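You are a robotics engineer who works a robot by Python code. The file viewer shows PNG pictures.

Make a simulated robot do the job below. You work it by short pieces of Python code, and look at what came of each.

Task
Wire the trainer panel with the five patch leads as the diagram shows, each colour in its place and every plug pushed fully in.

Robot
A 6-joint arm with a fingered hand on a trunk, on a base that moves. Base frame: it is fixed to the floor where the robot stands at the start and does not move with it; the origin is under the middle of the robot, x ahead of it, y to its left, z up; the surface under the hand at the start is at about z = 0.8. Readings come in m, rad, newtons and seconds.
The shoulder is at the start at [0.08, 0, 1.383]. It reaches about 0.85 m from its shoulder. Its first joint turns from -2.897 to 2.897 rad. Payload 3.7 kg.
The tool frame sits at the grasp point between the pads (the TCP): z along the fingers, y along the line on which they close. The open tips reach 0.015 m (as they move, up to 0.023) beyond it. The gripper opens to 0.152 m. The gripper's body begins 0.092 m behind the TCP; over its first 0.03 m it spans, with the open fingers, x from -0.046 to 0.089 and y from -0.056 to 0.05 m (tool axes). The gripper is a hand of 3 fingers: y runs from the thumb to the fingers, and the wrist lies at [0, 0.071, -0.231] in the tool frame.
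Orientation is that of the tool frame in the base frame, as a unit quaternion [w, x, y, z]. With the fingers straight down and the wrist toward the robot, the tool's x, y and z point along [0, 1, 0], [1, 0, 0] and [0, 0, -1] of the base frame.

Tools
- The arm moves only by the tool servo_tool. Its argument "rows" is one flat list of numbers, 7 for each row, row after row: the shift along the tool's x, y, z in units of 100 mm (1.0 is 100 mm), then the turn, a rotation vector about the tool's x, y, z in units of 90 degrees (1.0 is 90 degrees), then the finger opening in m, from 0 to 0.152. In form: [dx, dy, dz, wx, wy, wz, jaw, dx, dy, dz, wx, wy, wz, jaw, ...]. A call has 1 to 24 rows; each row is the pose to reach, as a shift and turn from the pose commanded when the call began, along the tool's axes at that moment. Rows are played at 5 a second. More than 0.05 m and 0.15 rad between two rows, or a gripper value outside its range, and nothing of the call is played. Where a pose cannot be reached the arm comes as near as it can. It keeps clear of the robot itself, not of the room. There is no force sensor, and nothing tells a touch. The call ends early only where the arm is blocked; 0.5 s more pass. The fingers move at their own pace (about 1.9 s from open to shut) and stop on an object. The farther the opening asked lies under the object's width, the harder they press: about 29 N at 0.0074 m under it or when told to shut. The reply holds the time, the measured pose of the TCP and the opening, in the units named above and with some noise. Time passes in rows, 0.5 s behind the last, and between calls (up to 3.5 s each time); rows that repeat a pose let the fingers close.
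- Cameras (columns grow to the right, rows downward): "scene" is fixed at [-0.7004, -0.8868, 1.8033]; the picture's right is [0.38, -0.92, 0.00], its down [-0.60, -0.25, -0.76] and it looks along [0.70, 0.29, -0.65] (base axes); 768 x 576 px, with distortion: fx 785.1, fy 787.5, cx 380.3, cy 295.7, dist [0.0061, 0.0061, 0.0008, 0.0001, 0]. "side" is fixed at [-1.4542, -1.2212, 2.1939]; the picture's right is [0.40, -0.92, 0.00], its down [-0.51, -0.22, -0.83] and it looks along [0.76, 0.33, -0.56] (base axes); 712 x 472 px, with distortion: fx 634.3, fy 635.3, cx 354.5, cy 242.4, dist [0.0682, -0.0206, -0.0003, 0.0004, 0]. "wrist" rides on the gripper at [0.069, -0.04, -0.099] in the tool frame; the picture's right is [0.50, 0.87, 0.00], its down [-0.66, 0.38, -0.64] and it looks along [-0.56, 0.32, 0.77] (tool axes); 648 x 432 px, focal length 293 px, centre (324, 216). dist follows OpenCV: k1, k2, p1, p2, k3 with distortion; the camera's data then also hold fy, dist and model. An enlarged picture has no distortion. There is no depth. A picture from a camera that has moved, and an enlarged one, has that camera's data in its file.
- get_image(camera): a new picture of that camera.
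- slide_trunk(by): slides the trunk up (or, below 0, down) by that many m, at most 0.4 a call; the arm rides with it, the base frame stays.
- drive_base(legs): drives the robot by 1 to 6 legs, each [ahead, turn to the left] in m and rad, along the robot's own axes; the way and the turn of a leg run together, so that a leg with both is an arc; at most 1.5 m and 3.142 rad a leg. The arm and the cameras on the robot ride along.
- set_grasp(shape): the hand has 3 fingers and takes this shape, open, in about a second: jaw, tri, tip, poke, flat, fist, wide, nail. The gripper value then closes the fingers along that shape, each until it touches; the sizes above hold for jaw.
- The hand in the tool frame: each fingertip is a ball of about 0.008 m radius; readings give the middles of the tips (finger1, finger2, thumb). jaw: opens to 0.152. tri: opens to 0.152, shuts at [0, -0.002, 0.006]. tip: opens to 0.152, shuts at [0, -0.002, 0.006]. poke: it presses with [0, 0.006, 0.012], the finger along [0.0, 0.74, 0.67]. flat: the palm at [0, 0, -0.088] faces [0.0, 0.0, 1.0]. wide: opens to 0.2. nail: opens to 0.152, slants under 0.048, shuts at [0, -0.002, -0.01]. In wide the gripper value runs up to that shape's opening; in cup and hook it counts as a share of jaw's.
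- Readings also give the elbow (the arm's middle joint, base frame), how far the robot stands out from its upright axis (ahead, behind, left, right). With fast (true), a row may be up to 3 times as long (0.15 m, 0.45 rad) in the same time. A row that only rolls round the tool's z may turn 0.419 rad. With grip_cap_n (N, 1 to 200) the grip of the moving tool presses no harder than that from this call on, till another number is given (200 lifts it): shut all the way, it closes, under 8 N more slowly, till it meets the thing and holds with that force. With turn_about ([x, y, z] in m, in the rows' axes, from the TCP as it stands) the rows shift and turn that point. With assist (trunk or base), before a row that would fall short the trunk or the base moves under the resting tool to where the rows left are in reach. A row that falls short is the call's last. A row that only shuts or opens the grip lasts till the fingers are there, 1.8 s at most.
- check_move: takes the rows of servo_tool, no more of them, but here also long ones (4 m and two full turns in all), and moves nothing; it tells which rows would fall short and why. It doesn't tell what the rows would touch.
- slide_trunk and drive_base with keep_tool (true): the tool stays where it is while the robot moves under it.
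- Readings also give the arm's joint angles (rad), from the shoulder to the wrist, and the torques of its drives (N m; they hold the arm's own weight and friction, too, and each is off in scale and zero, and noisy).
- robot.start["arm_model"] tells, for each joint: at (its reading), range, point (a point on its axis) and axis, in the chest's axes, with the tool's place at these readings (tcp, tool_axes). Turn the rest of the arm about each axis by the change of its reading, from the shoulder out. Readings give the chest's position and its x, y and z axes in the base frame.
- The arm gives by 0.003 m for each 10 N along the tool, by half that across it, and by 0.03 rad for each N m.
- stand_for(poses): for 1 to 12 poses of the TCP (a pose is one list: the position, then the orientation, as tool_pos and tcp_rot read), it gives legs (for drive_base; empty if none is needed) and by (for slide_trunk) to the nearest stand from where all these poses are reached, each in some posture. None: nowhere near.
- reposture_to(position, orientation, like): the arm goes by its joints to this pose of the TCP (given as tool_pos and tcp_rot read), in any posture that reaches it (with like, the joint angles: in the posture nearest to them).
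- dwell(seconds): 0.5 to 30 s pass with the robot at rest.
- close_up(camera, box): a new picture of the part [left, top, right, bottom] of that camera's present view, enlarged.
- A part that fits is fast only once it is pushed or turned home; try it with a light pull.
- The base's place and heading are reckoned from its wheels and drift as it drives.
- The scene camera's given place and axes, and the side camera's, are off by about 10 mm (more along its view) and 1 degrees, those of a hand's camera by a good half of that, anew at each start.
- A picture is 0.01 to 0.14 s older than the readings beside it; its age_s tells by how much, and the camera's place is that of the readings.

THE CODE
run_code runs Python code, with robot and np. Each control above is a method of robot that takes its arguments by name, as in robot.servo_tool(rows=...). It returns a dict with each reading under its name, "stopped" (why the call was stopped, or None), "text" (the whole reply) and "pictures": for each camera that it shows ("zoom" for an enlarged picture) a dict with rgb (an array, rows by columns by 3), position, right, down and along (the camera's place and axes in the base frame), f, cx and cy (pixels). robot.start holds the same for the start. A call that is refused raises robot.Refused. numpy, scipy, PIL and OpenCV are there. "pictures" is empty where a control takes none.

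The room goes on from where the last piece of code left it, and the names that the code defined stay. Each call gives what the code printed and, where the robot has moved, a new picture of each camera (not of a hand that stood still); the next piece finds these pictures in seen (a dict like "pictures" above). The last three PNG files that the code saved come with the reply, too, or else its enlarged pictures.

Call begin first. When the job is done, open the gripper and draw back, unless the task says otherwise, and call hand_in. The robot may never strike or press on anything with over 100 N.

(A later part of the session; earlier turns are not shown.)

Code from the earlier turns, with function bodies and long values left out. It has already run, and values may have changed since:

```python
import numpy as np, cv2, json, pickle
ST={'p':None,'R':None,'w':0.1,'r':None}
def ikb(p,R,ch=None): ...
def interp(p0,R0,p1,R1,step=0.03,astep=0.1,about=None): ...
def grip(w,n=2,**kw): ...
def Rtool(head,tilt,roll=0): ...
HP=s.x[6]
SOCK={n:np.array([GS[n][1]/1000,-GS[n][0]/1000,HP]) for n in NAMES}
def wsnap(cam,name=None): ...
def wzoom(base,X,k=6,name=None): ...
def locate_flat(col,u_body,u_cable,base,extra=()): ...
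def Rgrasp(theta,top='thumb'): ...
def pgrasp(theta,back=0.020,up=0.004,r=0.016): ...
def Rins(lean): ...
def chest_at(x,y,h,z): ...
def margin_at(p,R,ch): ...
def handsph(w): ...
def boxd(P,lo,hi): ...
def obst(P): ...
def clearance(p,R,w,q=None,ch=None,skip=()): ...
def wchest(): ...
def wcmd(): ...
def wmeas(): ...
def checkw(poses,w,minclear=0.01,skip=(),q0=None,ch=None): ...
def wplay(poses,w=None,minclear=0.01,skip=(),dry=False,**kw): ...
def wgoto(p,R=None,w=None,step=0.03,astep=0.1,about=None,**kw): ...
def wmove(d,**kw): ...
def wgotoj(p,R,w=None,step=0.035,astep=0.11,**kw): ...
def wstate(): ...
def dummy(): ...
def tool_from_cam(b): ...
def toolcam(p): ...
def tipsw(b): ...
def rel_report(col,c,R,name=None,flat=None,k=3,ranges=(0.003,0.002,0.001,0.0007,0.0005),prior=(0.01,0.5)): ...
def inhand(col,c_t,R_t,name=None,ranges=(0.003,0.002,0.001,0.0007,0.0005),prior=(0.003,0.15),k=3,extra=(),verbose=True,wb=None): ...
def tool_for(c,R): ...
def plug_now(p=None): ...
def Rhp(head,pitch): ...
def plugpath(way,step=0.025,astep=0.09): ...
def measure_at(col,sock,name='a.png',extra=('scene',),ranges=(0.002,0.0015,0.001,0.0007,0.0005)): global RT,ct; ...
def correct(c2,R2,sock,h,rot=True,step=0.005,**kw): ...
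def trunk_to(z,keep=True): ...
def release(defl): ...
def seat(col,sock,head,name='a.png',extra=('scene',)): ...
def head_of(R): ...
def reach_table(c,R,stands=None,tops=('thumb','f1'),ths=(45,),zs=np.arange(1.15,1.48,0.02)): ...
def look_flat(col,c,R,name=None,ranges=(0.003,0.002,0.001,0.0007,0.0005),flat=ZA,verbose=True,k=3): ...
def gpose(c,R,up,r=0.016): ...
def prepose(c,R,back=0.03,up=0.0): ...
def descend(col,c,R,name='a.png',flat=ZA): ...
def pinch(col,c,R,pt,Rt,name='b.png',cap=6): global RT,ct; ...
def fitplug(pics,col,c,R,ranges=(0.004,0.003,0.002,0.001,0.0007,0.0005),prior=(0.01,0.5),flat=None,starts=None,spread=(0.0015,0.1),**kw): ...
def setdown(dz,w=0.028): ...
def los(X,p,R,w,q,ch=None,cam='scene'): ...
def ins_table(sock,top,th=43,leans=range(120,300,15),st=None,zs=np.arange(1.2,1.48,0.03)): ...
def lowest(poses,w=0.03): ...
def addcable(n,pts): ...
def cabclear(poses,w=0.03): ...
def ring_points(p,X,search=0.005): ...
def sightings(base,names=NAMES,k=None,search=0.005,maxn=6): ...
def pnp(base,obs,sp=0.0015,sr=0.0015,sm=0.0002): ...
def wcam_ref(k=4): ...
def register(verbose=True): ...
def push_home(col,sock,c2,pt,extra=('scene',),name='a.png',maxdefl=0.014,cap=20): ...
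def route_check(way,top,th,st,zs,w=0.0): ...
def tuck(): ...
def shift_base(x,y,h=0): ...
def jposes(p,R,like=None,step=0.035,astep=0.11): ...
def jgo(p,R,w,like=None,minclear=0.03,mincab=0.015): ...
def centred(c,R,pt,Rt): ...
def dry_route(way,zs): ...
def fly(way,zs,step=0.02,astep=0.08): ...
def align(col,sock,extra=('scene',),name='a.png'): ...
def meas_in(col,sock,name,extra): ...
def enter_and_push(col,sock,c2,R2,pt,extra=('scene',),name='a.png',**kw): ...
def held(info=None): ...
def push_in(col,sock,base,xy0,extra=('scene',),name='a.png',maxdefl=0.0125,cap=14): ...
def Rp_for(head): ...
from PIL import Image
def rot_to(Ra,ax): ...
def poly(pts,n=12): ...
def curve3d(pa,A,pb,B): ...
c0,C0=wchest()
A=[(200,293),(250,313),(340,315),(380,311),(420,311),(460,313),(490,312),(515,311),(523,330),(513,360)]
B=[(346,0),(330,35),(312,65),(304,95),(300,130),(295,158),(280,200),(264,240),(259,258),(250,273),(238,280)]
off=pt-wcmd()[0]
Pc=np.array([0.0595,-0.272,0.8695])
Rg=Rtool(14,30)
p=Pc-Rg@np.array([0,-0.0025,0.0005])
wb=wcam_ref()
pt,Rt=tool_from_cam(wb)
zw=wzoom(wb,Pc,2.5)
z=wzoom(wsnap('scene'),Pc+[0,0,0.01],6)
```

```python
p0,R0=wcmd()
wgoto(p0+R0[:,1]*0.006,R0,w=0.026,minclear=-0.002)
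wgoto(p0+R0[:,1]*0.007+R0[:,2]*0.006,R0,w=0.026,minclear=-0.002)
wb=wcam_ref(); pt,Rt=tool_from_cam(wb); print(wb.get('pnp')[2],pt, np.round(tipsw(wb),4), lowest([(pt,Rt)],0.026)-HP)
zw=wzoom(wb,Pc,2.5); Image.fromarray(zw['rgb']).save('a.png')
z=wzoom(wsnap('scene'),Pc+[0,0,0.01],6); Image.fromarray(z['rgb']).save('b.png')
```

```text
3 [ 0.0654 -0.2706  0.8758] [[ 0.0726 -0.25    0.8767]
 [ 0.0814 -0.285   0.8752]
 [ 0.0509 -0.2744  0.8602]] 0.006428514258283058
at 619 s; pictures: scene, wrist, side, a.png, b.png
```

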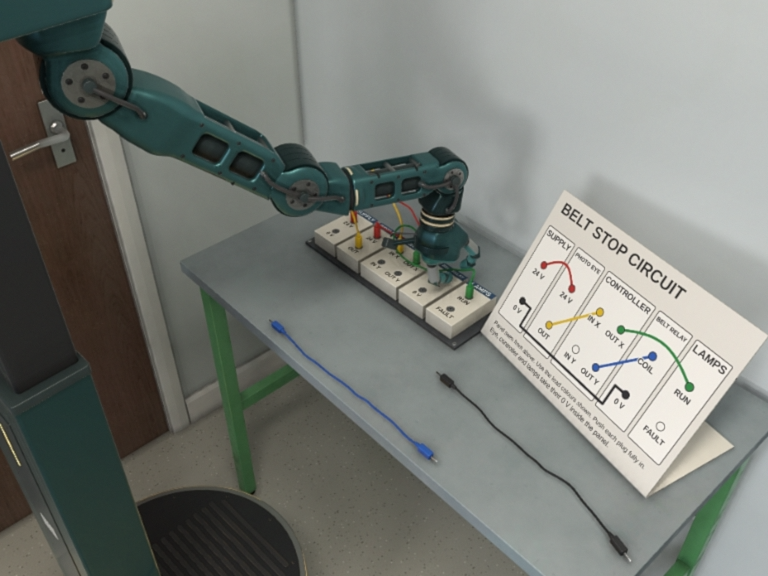

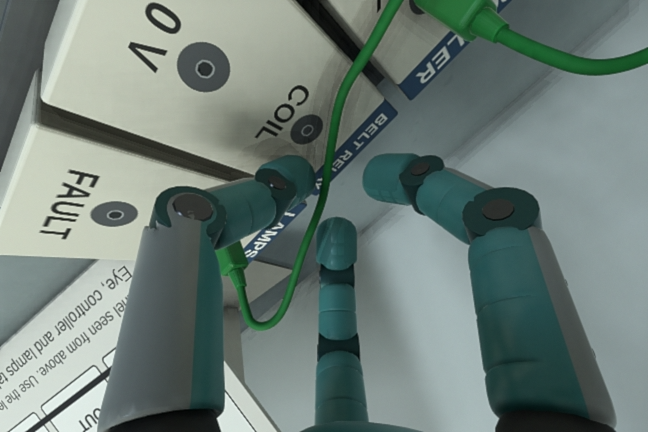

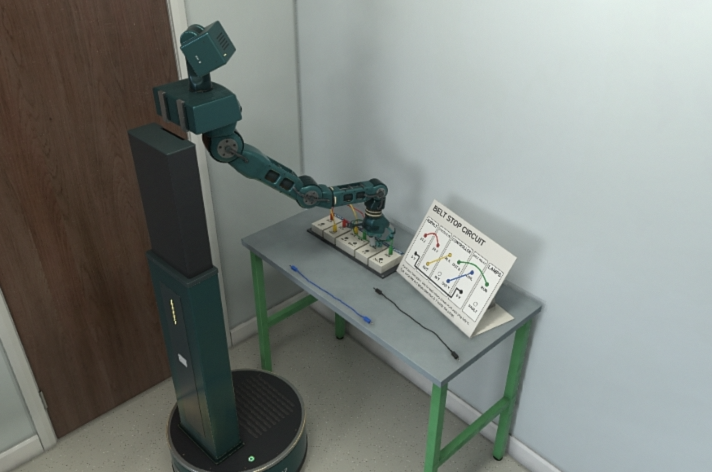

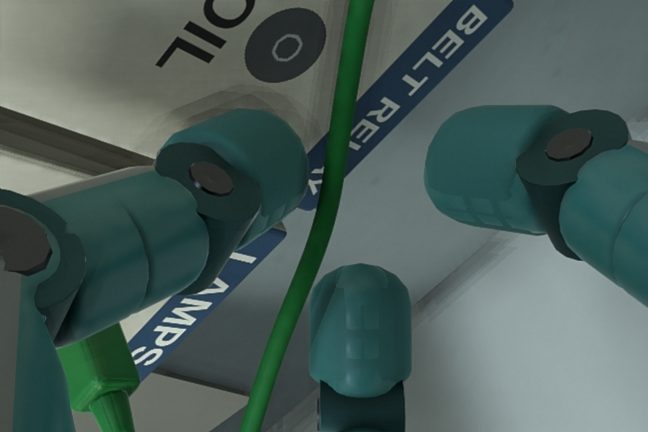

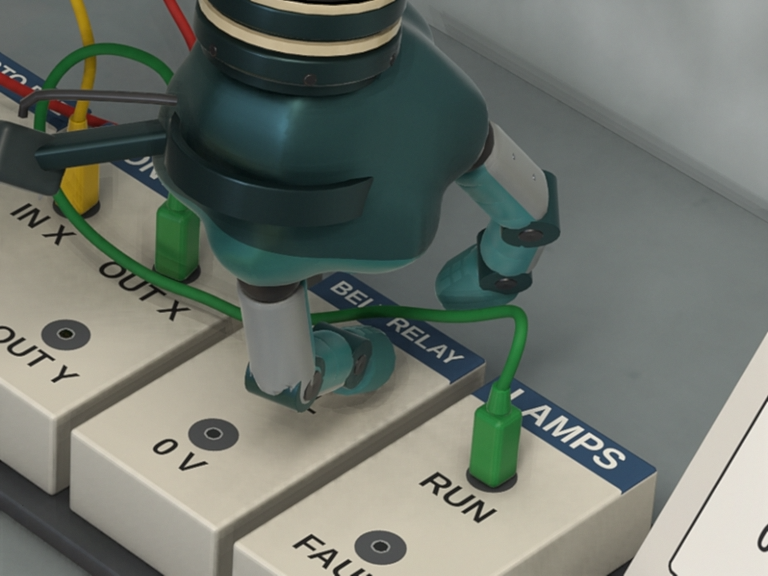

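```python
p0,R0=wcmd(); zt=R0[:,2]
wplay([(p0+zt*a,R0) for a in (0.001,0.003,0.005,0.007)],[0.021,0.016,0.012,0.009],minclear=-0.003)
grip(0.0,3,grip_cap_n=3)
wmove([0.003,0,0.012],step=0.006,minclear=-0.003); print(ST['r']['width'])
wb=wcam_ref()
zw=wzoom(wb,Pc+[0,0,0.01],2.5); Image.fromarray(zw['rgb']).save('a.png')
z=wzoom(wsnap('scene'),Pc+[0,0,0.01],6); Image.fromarray(z['rgb']).save('b.png')
```

```text
0.0002
at 622 s; pictures: scene, wrist, side, a.png, b.png
```

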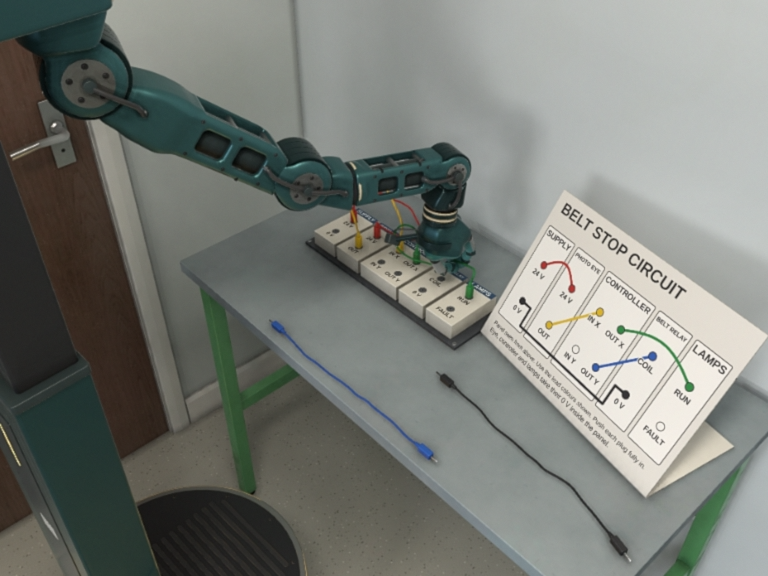

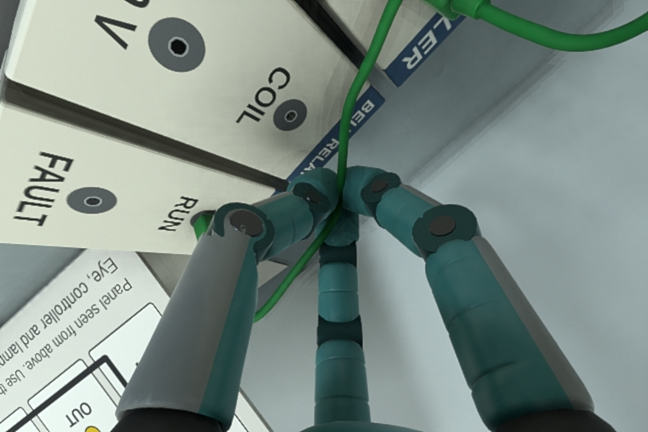

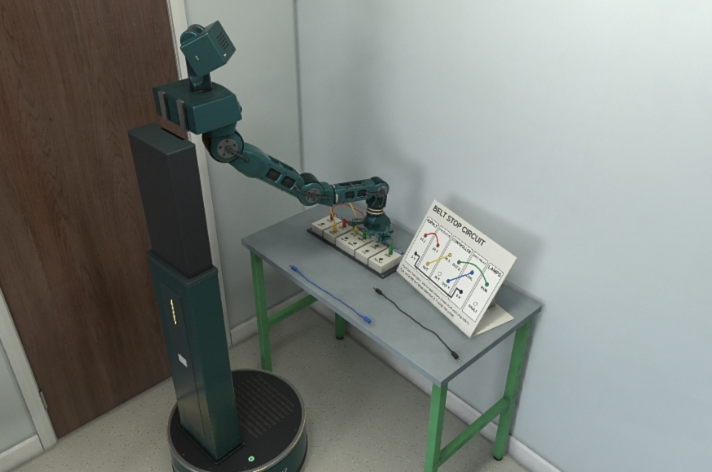

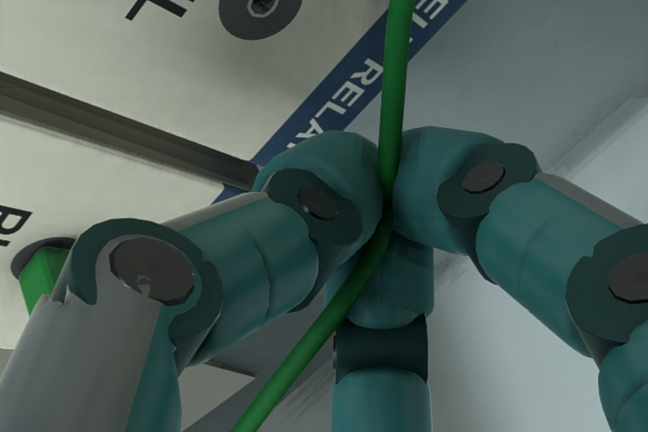

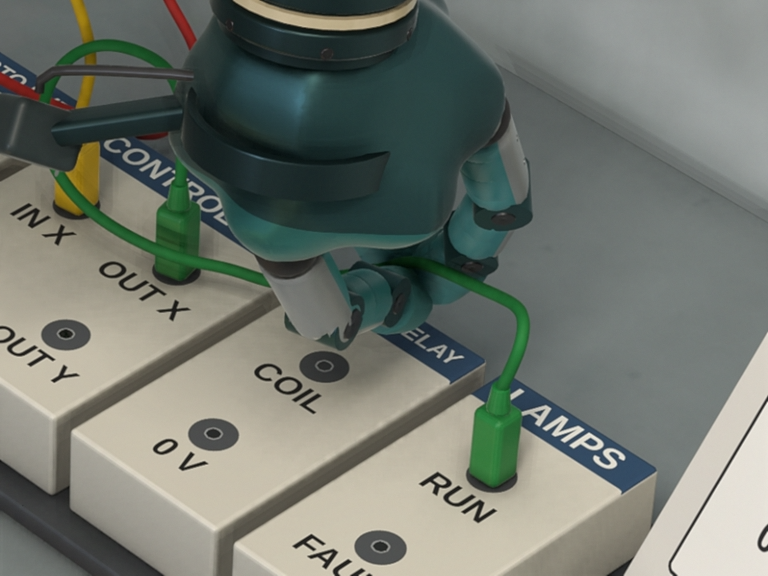

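```python
wgoto([0.052,-0.275,0.915],Rtool(8,40),step=0.01,astep=0.05)
trunk_to(1.42)
wgoto([0.04,-0.27,0.95],Rtool(5,48),step=0.01,astep=0.05)
z=wzoom(wsnap('scene'),np.array([0.05,-0.24,0.91]),4); Image.fromarray(z['rgb']).save('b.png')
```

```text
at 626 s; pictures: scene, wrist, side, b.png
```

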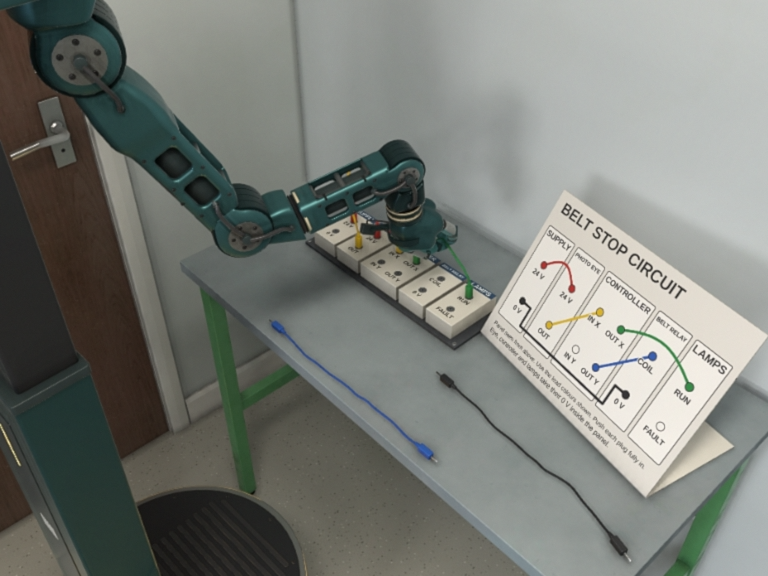

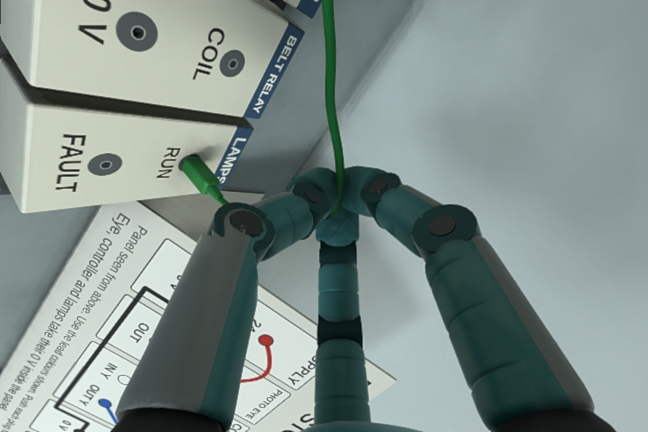

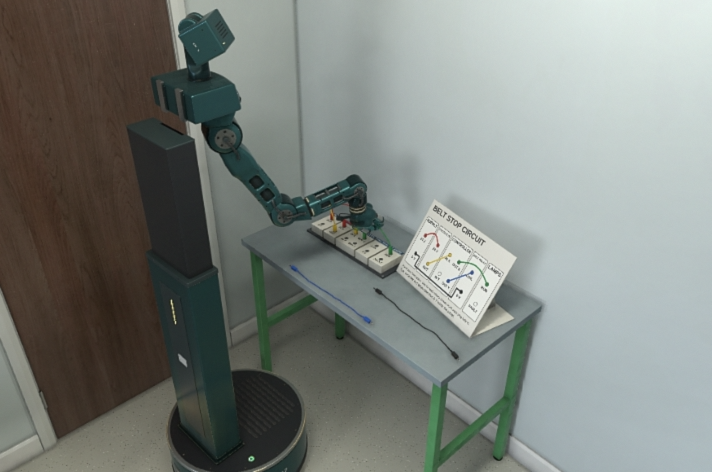

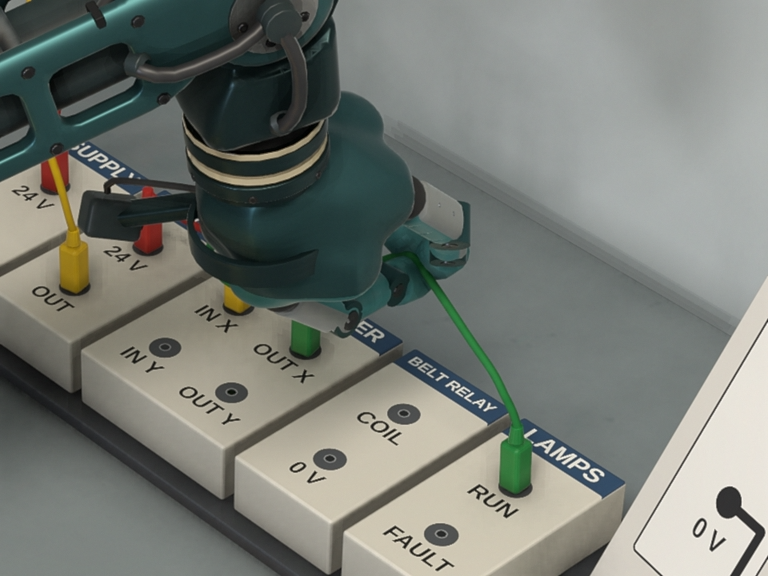

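```python
wgoto([0.04,-0.27,0.95],Rtool(5,62),step=0.01,astep=0.06)
wgoto([0.04,-0.265,0.965],step=0.005)
z=wzoom(wsnap('scene'),np.array([0.05,-0.24,0.91]),4); Image.fromarray(z['rgb']).save('b.png'); print(ST['r']['joint torques'],ST['r']['width'])
```

```text
[-3.13, 12.07, 0.19, 6.24, 2.41, 0.77, -0.44] 0.0002
at 629 s; pictures: scene, wrist, side, b.png
```

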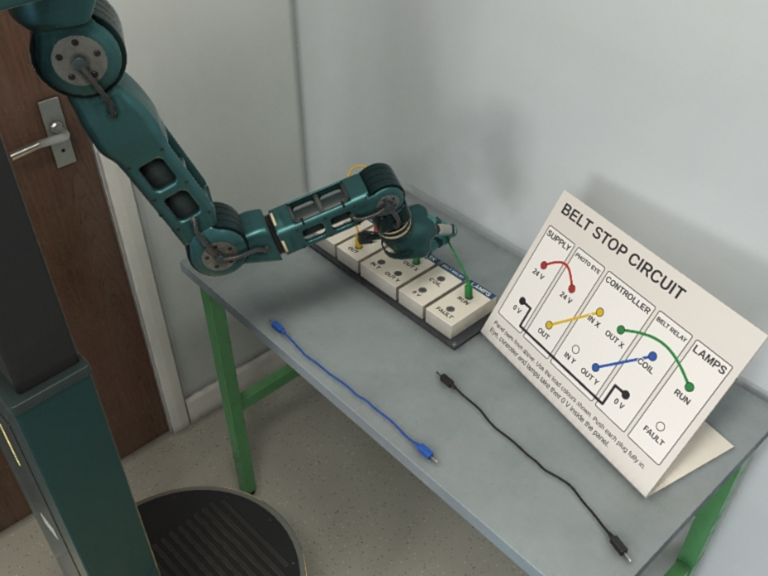

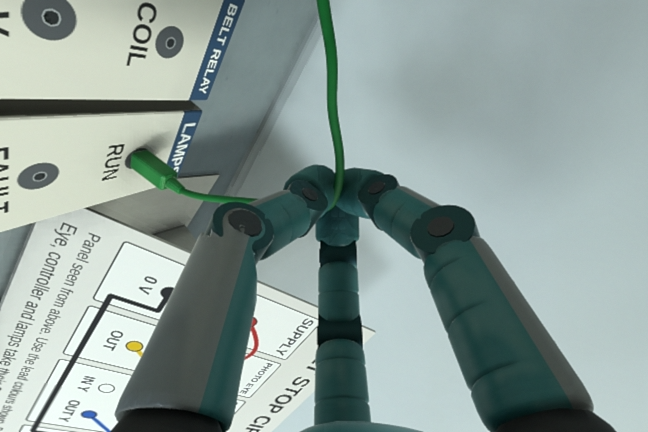

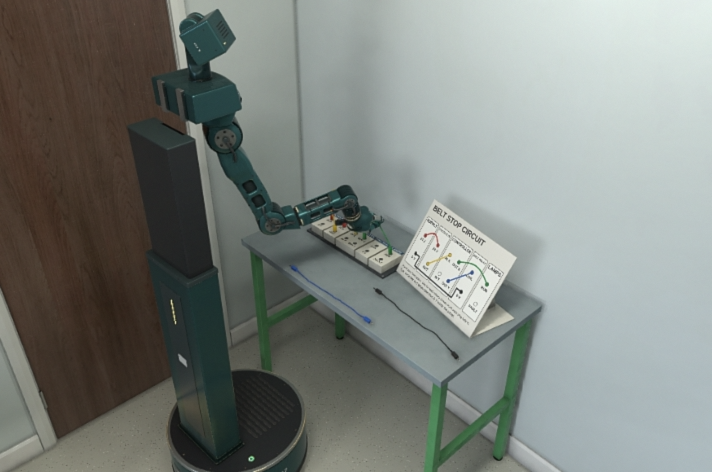

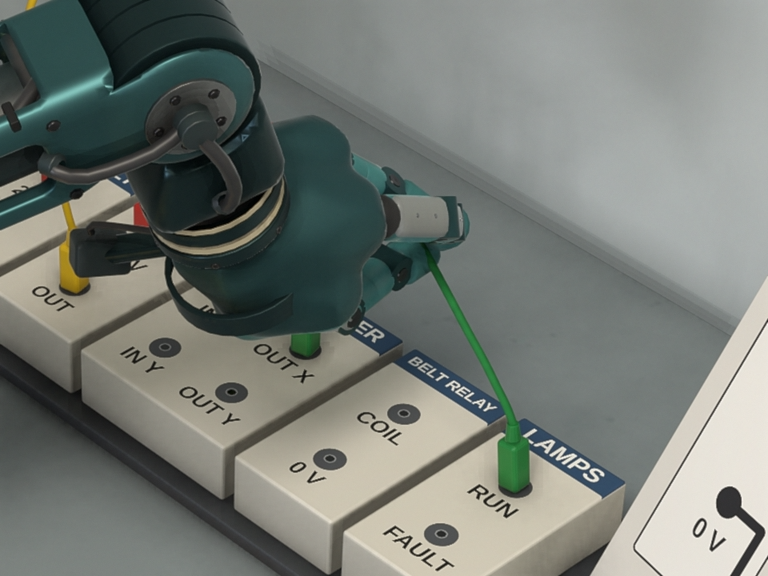

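```python
wgoto([0.042,-0.28,0.945],step=0.01)
print(ST['r']['joint torques'],ST['r']['width'])
seat('green','run',180,'a.png')
z=wzoom(wsnap('side'),np.array([0.05,-0.22,0.91]),5); Image.fromarray(z['rgb']).save('b.png')
```

```text
[-0.71, 9.93, 0.0, 3.11, 0.21, 0.38, 0.05] 0.0002
seat run [0.05 0.04 0.85] [ 0.001  -0.0087 -1.    ] {'n': [123, 103], 'med': 0.29, 'in': 190} pnp 3
at 633 s; pictures: scene, wrist, side, a.png, b.png
```

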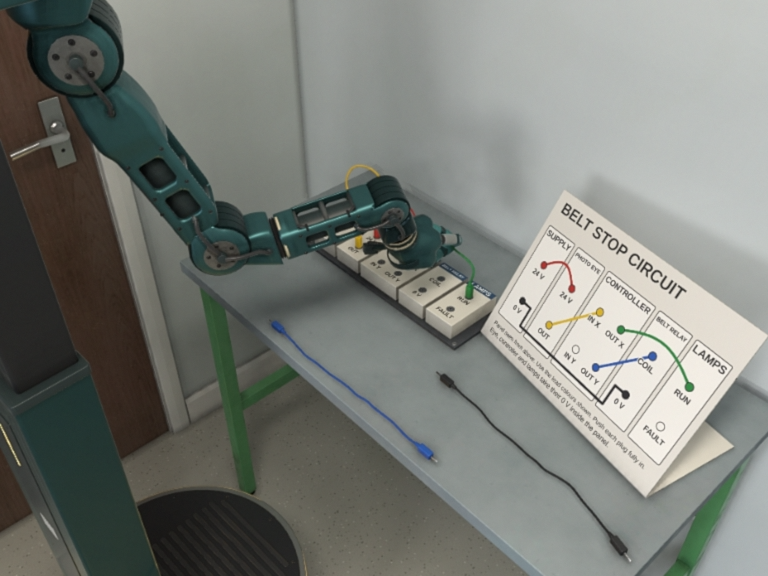

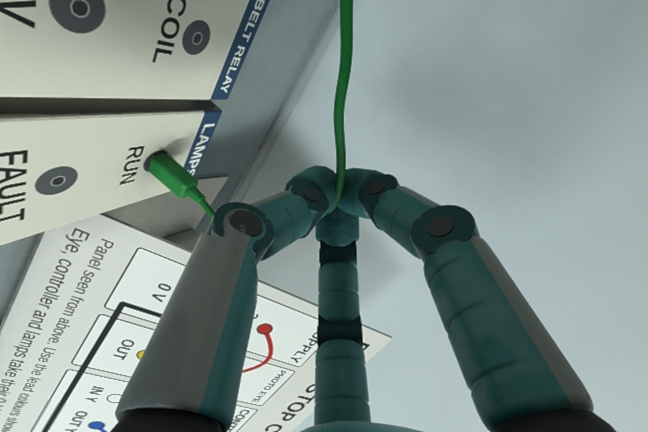

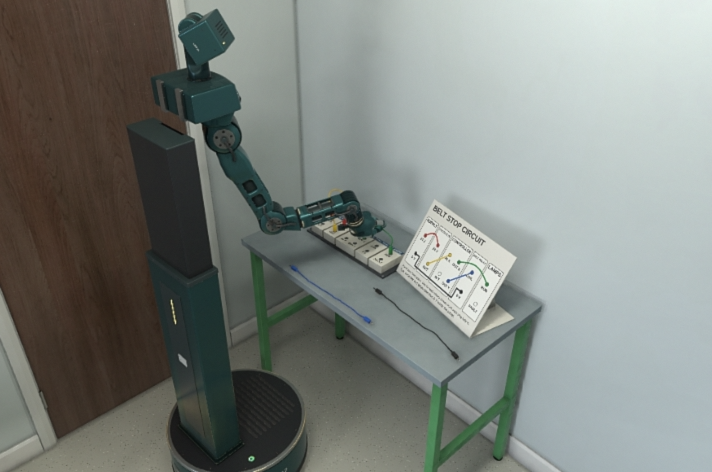

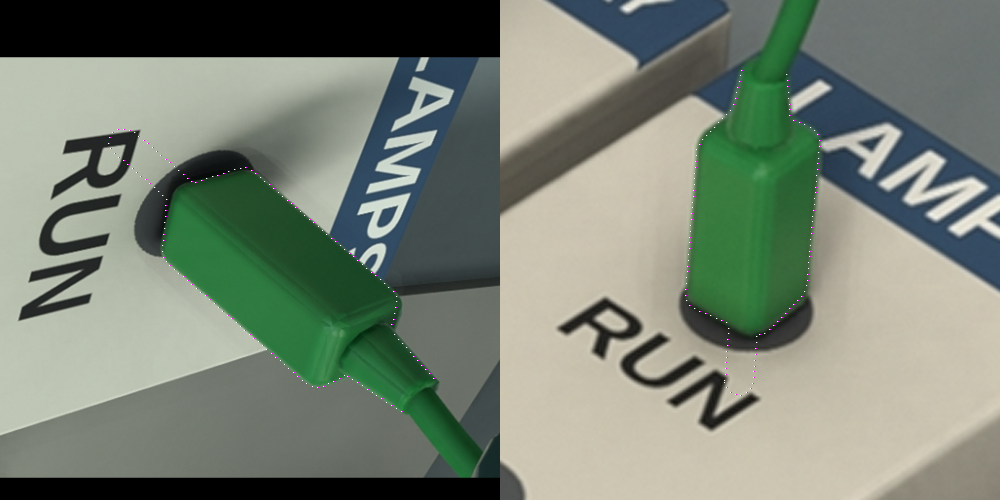

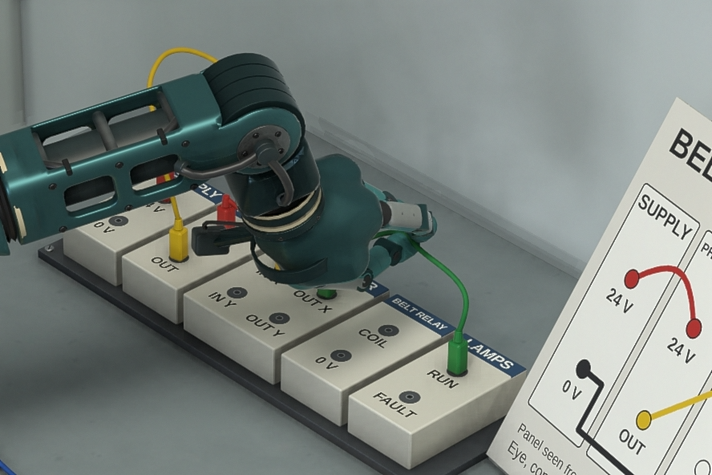

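```python
wgoto([0.042,-0.28,0.945],Rtool(5,72),step=0.01,astep=0.06)
p0,R0=wcmd(); wplay([(p0+R0[:,1]*a,R0) for a in (0.002,0.004,0.006,0.006)],[0.004,0.009,0.014,0.014])
tq0=np.array(ST['r']['joint torques']); print(tq0)
def tug():
    t=np.array(ST['r']['joint torques']); print(np.round(wcmd()[0],3),t); return abs(t[4]-tq0[4])>0.5 or abs(t[0]-tq0[0])>1.3
for k in range(3):
    wmove([0,0.004,0.009],step=0.005)
    if tug(): print('TUG'); wmove([0,-0.004,-0.009]); break
z=wzoom(wsnap('side'),np.array([0.05,-0.22,0.91]),5); Image.fromarray(z['rgb']).save('b.png')
```

```text
[ 0.09  9.47  0.27  3.99  0.46  0.39 -0.04]
[ 0.044 -0.276  0.96 ] [-0.22  8.8   0.13  3.6   0.65  0.55 -0.07]
[ 0.044 -0.272  0.969] [-1.57 10.04  0.07  4.43  1.2   0.7  -0.2 ]
TUG
at 638 s; pictures: scene, wrist, side, b.png
```

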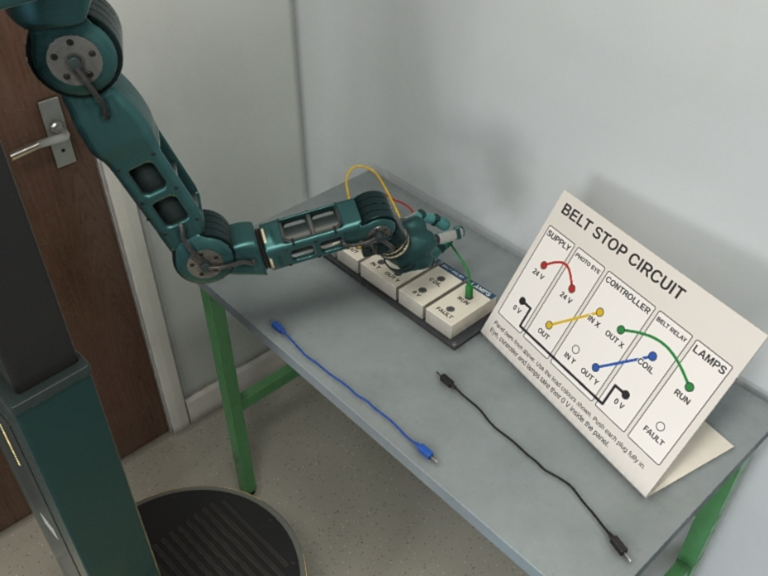

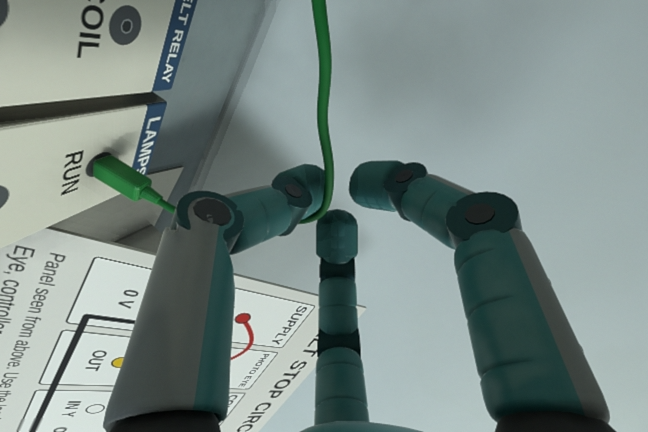

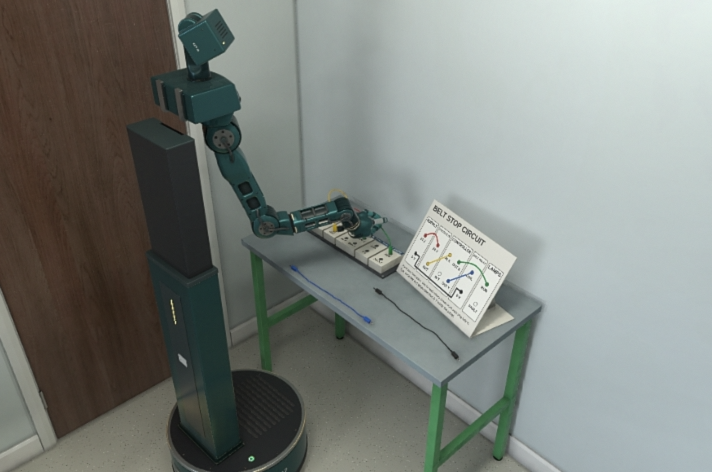

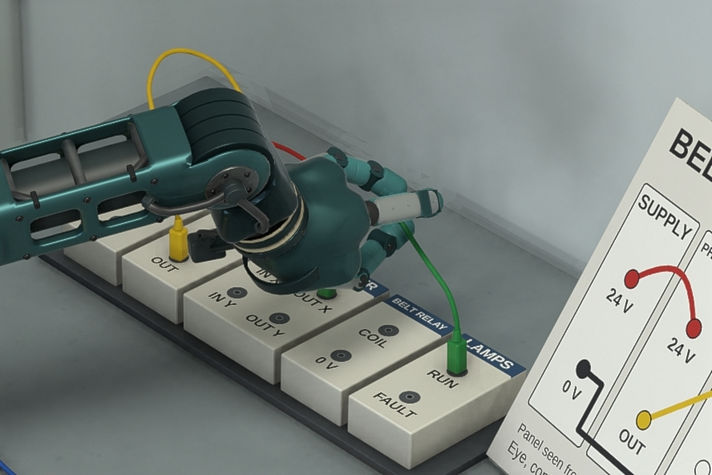

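```python
wgoto([0.035,-0.275,0.93],Rtool(5,58),w=0.008,step=0.01,astep=0.06)
wgoto([0.025,-0.26,0.905],Rtool(10,48),w=0.008,step=0.01,astep=0.06)
tq0=np.array(ST['r']['joint torques']); print(tq0)
def tug(lim=0.4):
    t=np.array(ST['r']['joint torques']); print(np.round(wcmd()[0],3),t); return abs(t[4]-tq0[4])>lim
for k in range(9):
    d=np.array([-0.003,0.008,0]); wmove(d,step=0.005)
    if tug(): print('TUG'); wmove(-d); break
z=wzoom(wsnap('scene'),np.array([0.05,-0.22,0.91]),4); Image.fromarray(z['rgb']).save('b.png')
```

```text
[-0.28 10.04 -0.03  3.26  0.37 -0.02 -0.05]
[ 0.022 -0.252  0.905] [-0.54  9.79  0.04  3.33  0.32  0.11  0.  ]
[ 0.019 -0.244  0.905] [-0.82  9.26  0.62  3.79  0.59  0.01 -0.12]
[ 0.016 -0.236  0.905] [-0.4   9.46  0.05  3.13  0.52  0.05 -0.07]
[ 0.013 -0.228  0.905] [-0.81  9.34  0.19  2.95  0.39  0.24 -0.06]
[ 0.01  -0.22   0.905] [-0.2   9.41  0.43  3.59  0.25  0.27  0.01]
[ 0.007 -0.212  0.905] [-0.31  8.8   0.39  3.46  0.15  0.18  0.02]
[ 0.004 -0.204  0.905] [-0.63  8.67  0.15  3.64  0.22  0.09  0.01]
[ 0.001 -0.196  0.905] [-0.17  8.79  0.1   3.67  0.24  0.22 -0.04]
[-0.002 -0.188  0.905] [-1.    9.27  0.61  3.46  0.25  0.11 -0.07]
at 648 s; pictures: scene, wrist, side, b.png
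```

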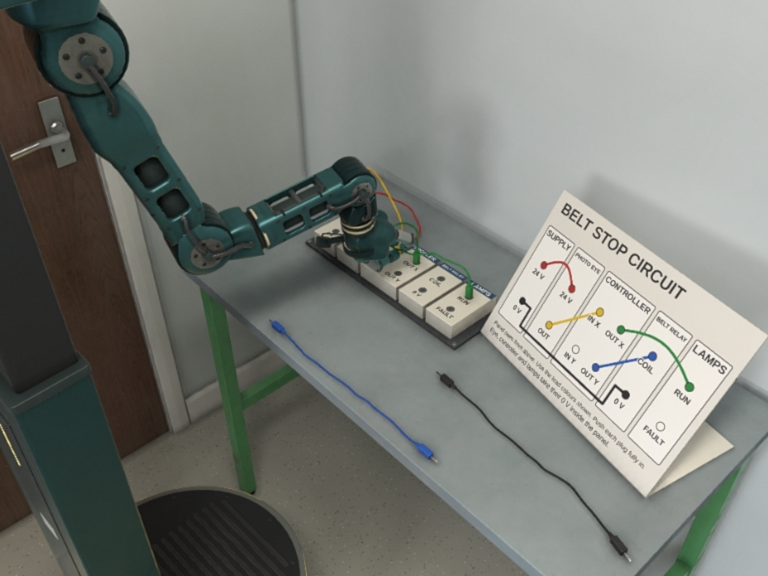

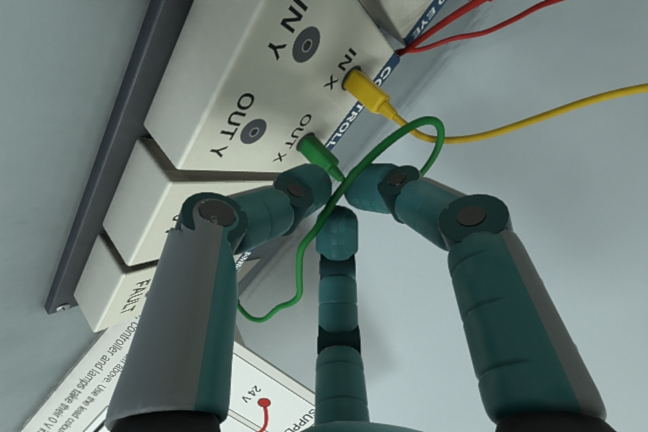

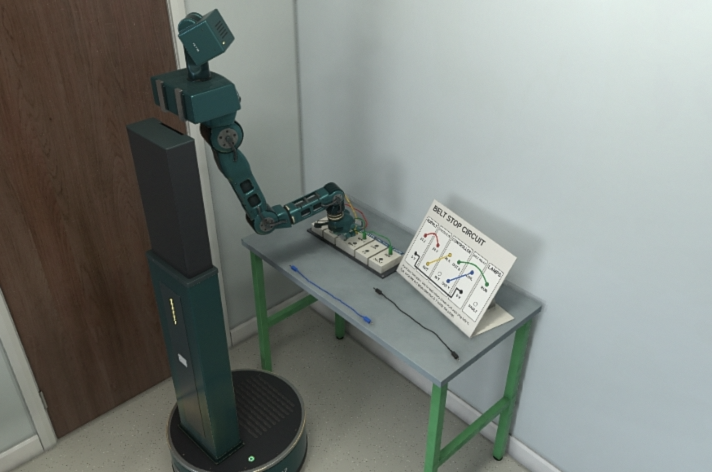

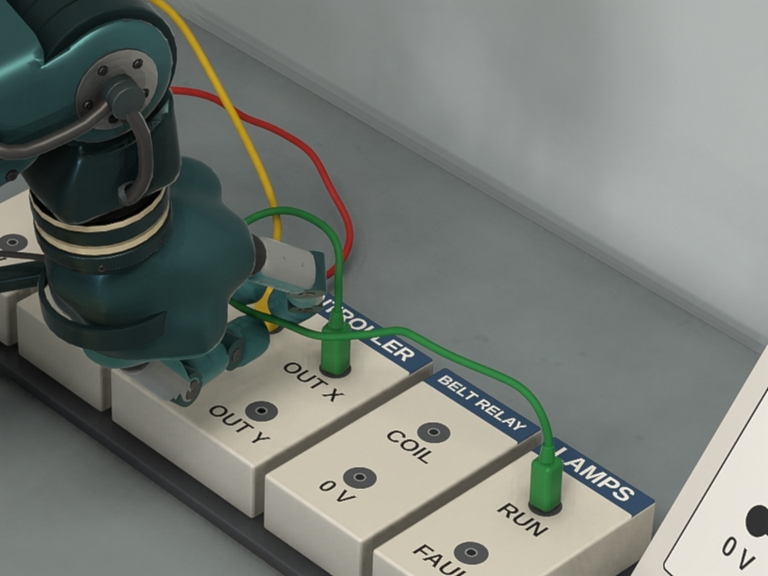

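```python
def spans():
    p=wcmd()[0]+np.array([0.003,0.004,0.003]); return [round(float(np.linalg.norm(p-SOCK[s]-[0,0,0.036])),3) for s in ('outx','run')]
wgoto([-0.01,-0.215,0.94],Rtool(5,56),w=0.005,step=0.01,astep=0.06); print(spans(),ST['r']['joint torques'])
wgoto([-0.005,-0.245,0.975],Rtool(0,62),step=0.01,astep=0.06); print(spans(),ST['r']['joint torques'])
z=wzoom(wsnap('scene'),np.array([0.05,-0.22,0.93]),4); Image.fromarray(z['rgb']).save('b.png')
```

```text
[0.088, 0.146] [-0.26, 7.58, 0.35, 4.19, 0.34, 0.34, 0.06]
[0.123, 0.142] [-0.5, 7.4, 0.55, 3.33, 0.12, 0.48, 0.05]
at 651 s; pictures: scene, wrist, side, b.png
```

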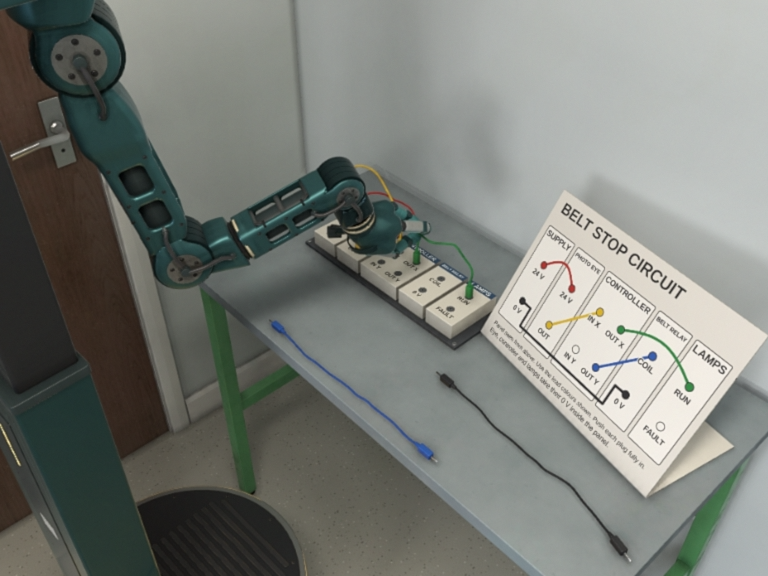

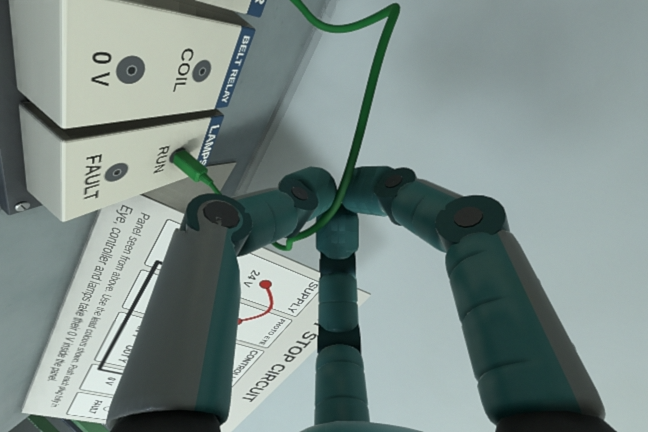

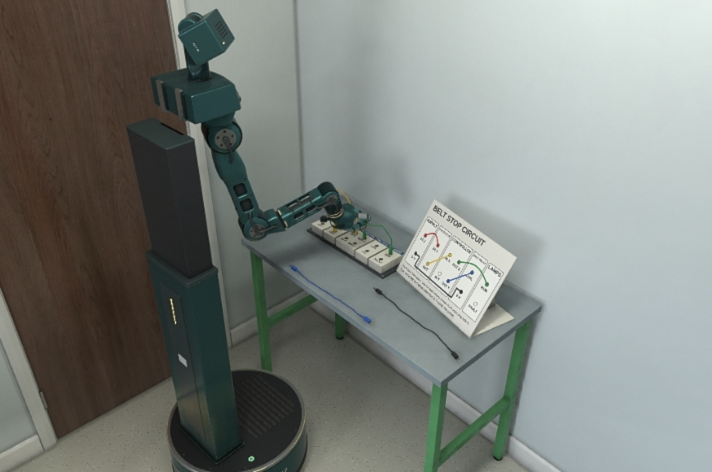

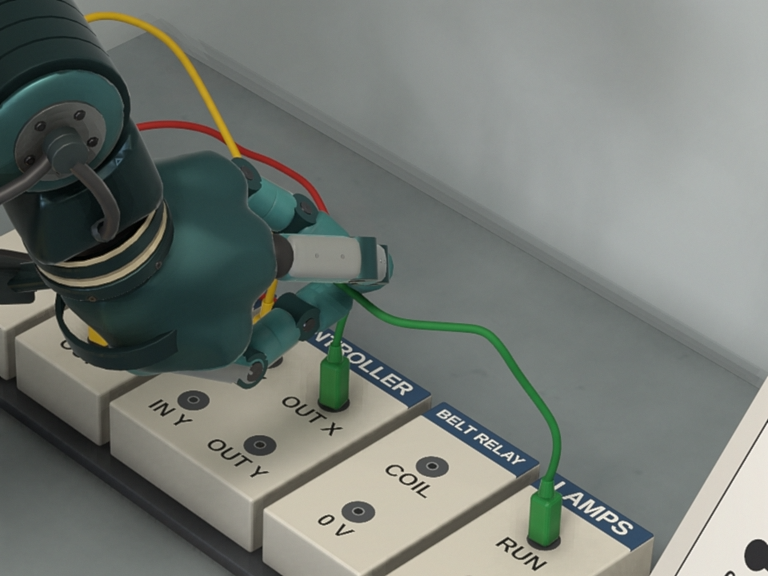

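```python
tq0=np.array(ST['r']['joint torques'])
for P_,tl in (([0.02,-0.258,0.998],62),([0.05,-0.262,1.005],62),([0.08,-0.262,1.0],58),([0.11,-0.262,0.985],54)):
    wgoto(P_,Rtool(0,tl),w=0.002,step=0.008,astep=0.06); print(spans())
    if tug(0.45): print('TUG'); wmove([0,0,-0.012]); break
z=wzoom(wsnap('scene'),np.array([0.08,-0.24,0.93]),4); Image.fromarray(z['rgb']).save('b.png')
```

```text
[0.14, 0.146]
[ 0.02  -0.258  0.998] [-0.15  8.49  0.31  3.52  0.29  0.3  -0.01]
[0.146, 0.147]
[ 0.05  -0.262  1.005] [-0.76  9.46  0.52  3.96  0.21  0.4   0.01]
[0.145, 0.147]
[ 0.08  -0.262  1.   ] [ 0.45 11.27  0.24  3.61  0.13  0.33 -0.02]
[0.143, 0.144]
[ 0.11  -0.262  0.985] [ 0.   12.7   0.66  3.49  0.14  0.39  0.06]
at 656 s; pictures: scene, wrist, side, b.png
```

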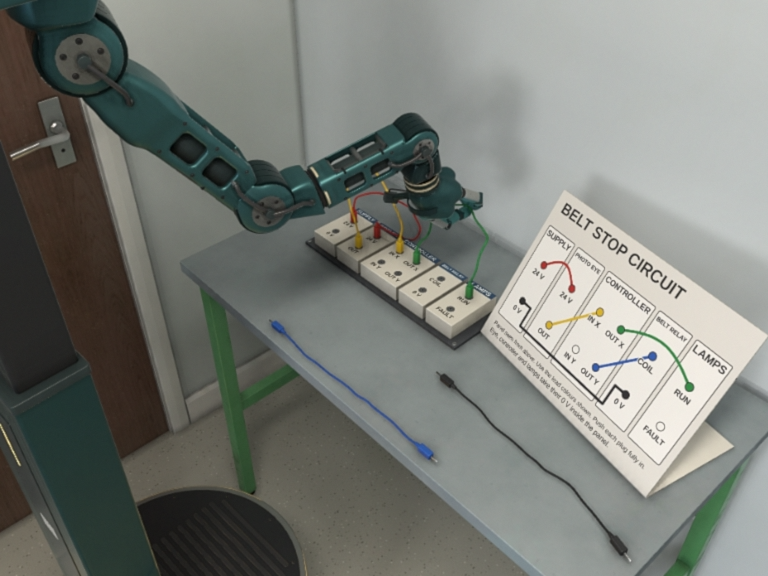

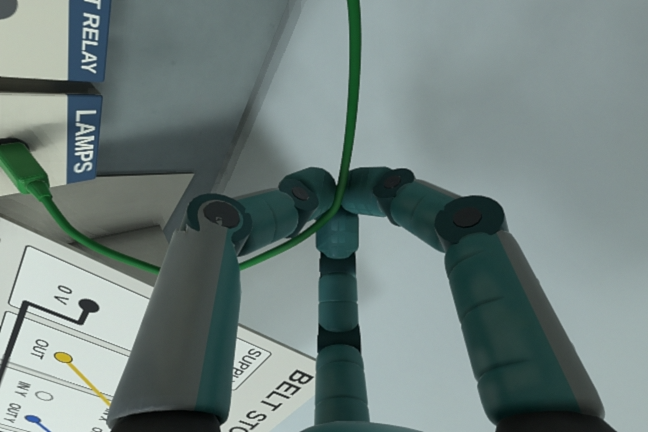

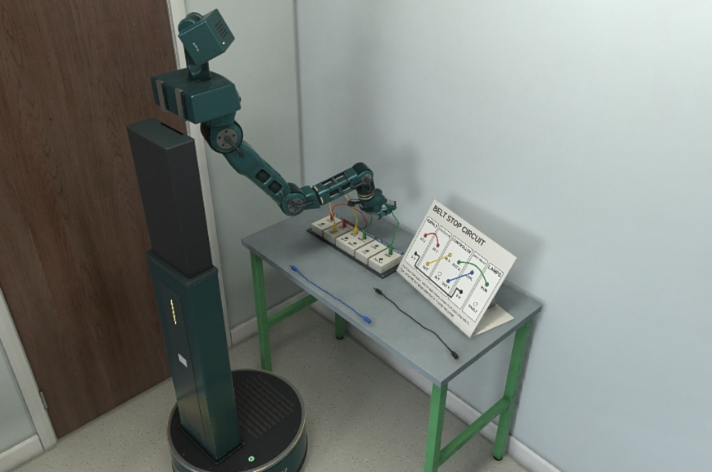

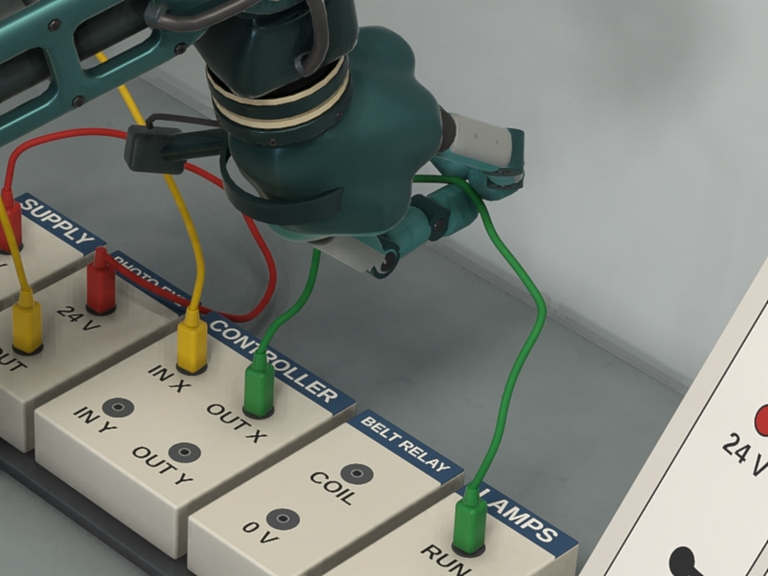

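```python
trunk_to(1.37)
for P_,tl in (([0.145,-0.264,0.96],50),([0.168,-0.266,0.925],47),([0.175,-0.268,0.895],45)):
    P=interp(*wcmd(),np.array(P_),Rtool(0,tl),0.01,0.06); print(checkw(P,0.002),cabclear(P,0.002))
    wgoto(P_,Rtool(0,tl),w=0.002,step=0.008,astep=0.06); print(spans())
    if tug(0.45): print('TUG'); wmove([-0.01,0,0.005]); break
z=wzoom(wsnap('scene'),np.array([0.1,-0.24,0.90]),4); Image.fromarray(z['rgb']).save('b.png')
```

```text
{'ok': True, 'margin': 0.26, 'slack': 0.055, 'jump': 0.08, 'clear': (0.073, 'f2pip', 'card'), 'q': array([ 0.3408,  0.7051,  0.    ,  1.1036,  0.0498, -1.6413, -0.2824])} (0.074, 'cam', 'yel')
[0.147, 0.146]
[ 0.145 -0.264  0.96 ] [-0.22 14.05  0.45  3.79  0.05  0.36  0.  ]
{'ok': True, 'margin': 0.4, 'slack': 0.013, 'jump': 0.12, 'clear': (0.062, 'cam', 'plug_outx'), 'q': array([ 0.3262,  0.873 ,  0.    ,  0.6549,  0.0337, -1.4104, -0.2789])} (0.055, 'cam', 'yel')
[0.149, 0.147]
[ 0.168 -0.266  0.925] [ 0.37 15.33 -0.02  3.23  0.11  0.33 -0.09]
{'ok': False, 'why': 'reach', 'p': array([ 0.1732, -0.2675,  0.9025])} (0.045, 'cam', 'yel')
Traceback (most recent call last):
  File "code144", line 4, in <module>
    wgoto(P_,Rtool(0,tl),w=0.002,step=0.008,astep=0.06); print(spans())
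    ~~~~~^^^^^^^^^^^^^^^^^^^^^^^^^^^^^^^^^^^^^^^^^^^^^^
RuntimeError: path {'ok': False, 'why': 'reach', 'p': array([ 0.1732, -0.2675,  0.9025])}
at 661 s; pictures: scene, wrist, side
```

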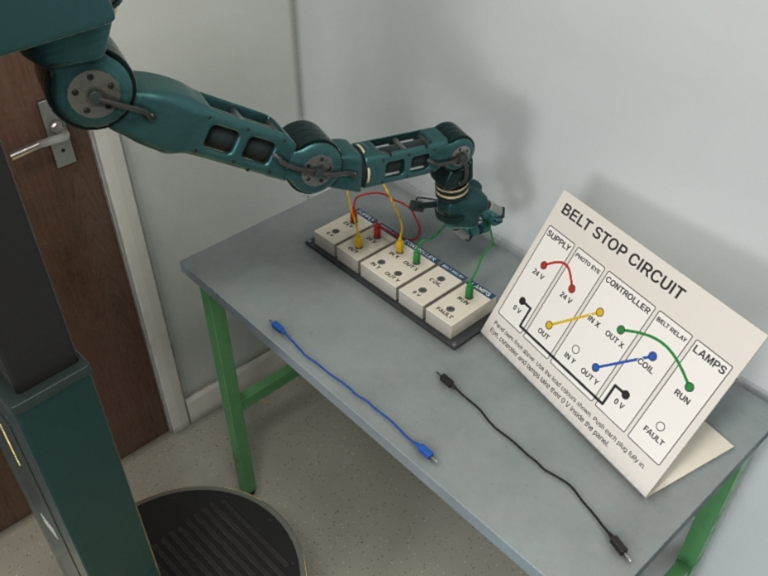

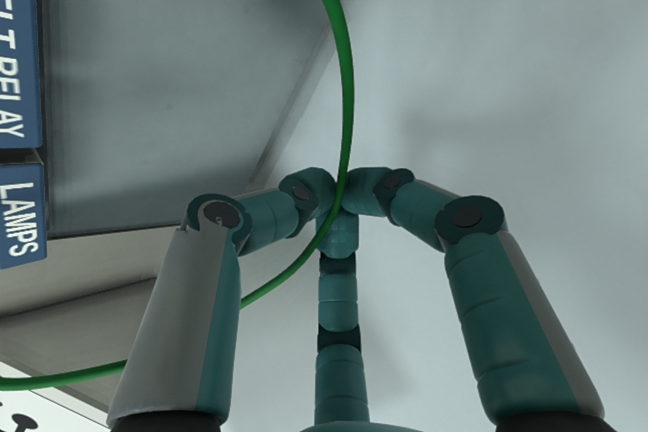

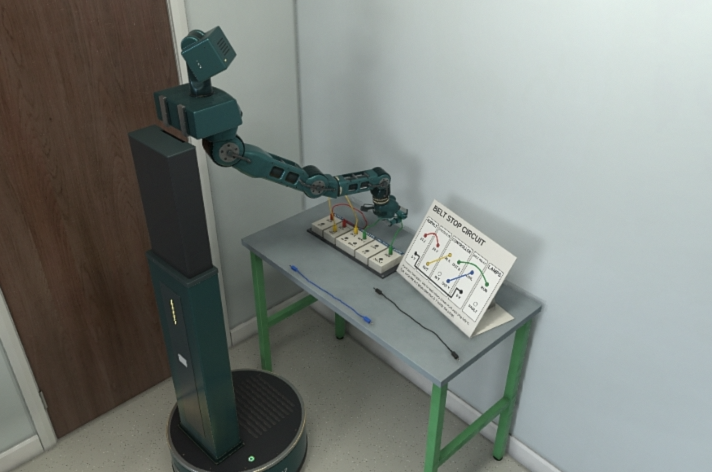

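```python
p0,R0=wcmd()
wplay([(p0,R0)]*3,[0.015,0.03,0.04])
wgoto(p0+[-0.03,0,0.005],R0,w=0.04,step=0.008)
wgoto(p0+[-0.06,0,0.03],R0,w=0.04,step=0.008)
z=wzoom(wsnap('scene'),np.array([0.1,-0.24,0.90]),4); Image.fromarray(z['rgb']).save('b.png')
```

```text
at 665 s; pictures: scene, wrist, side, b.png
```

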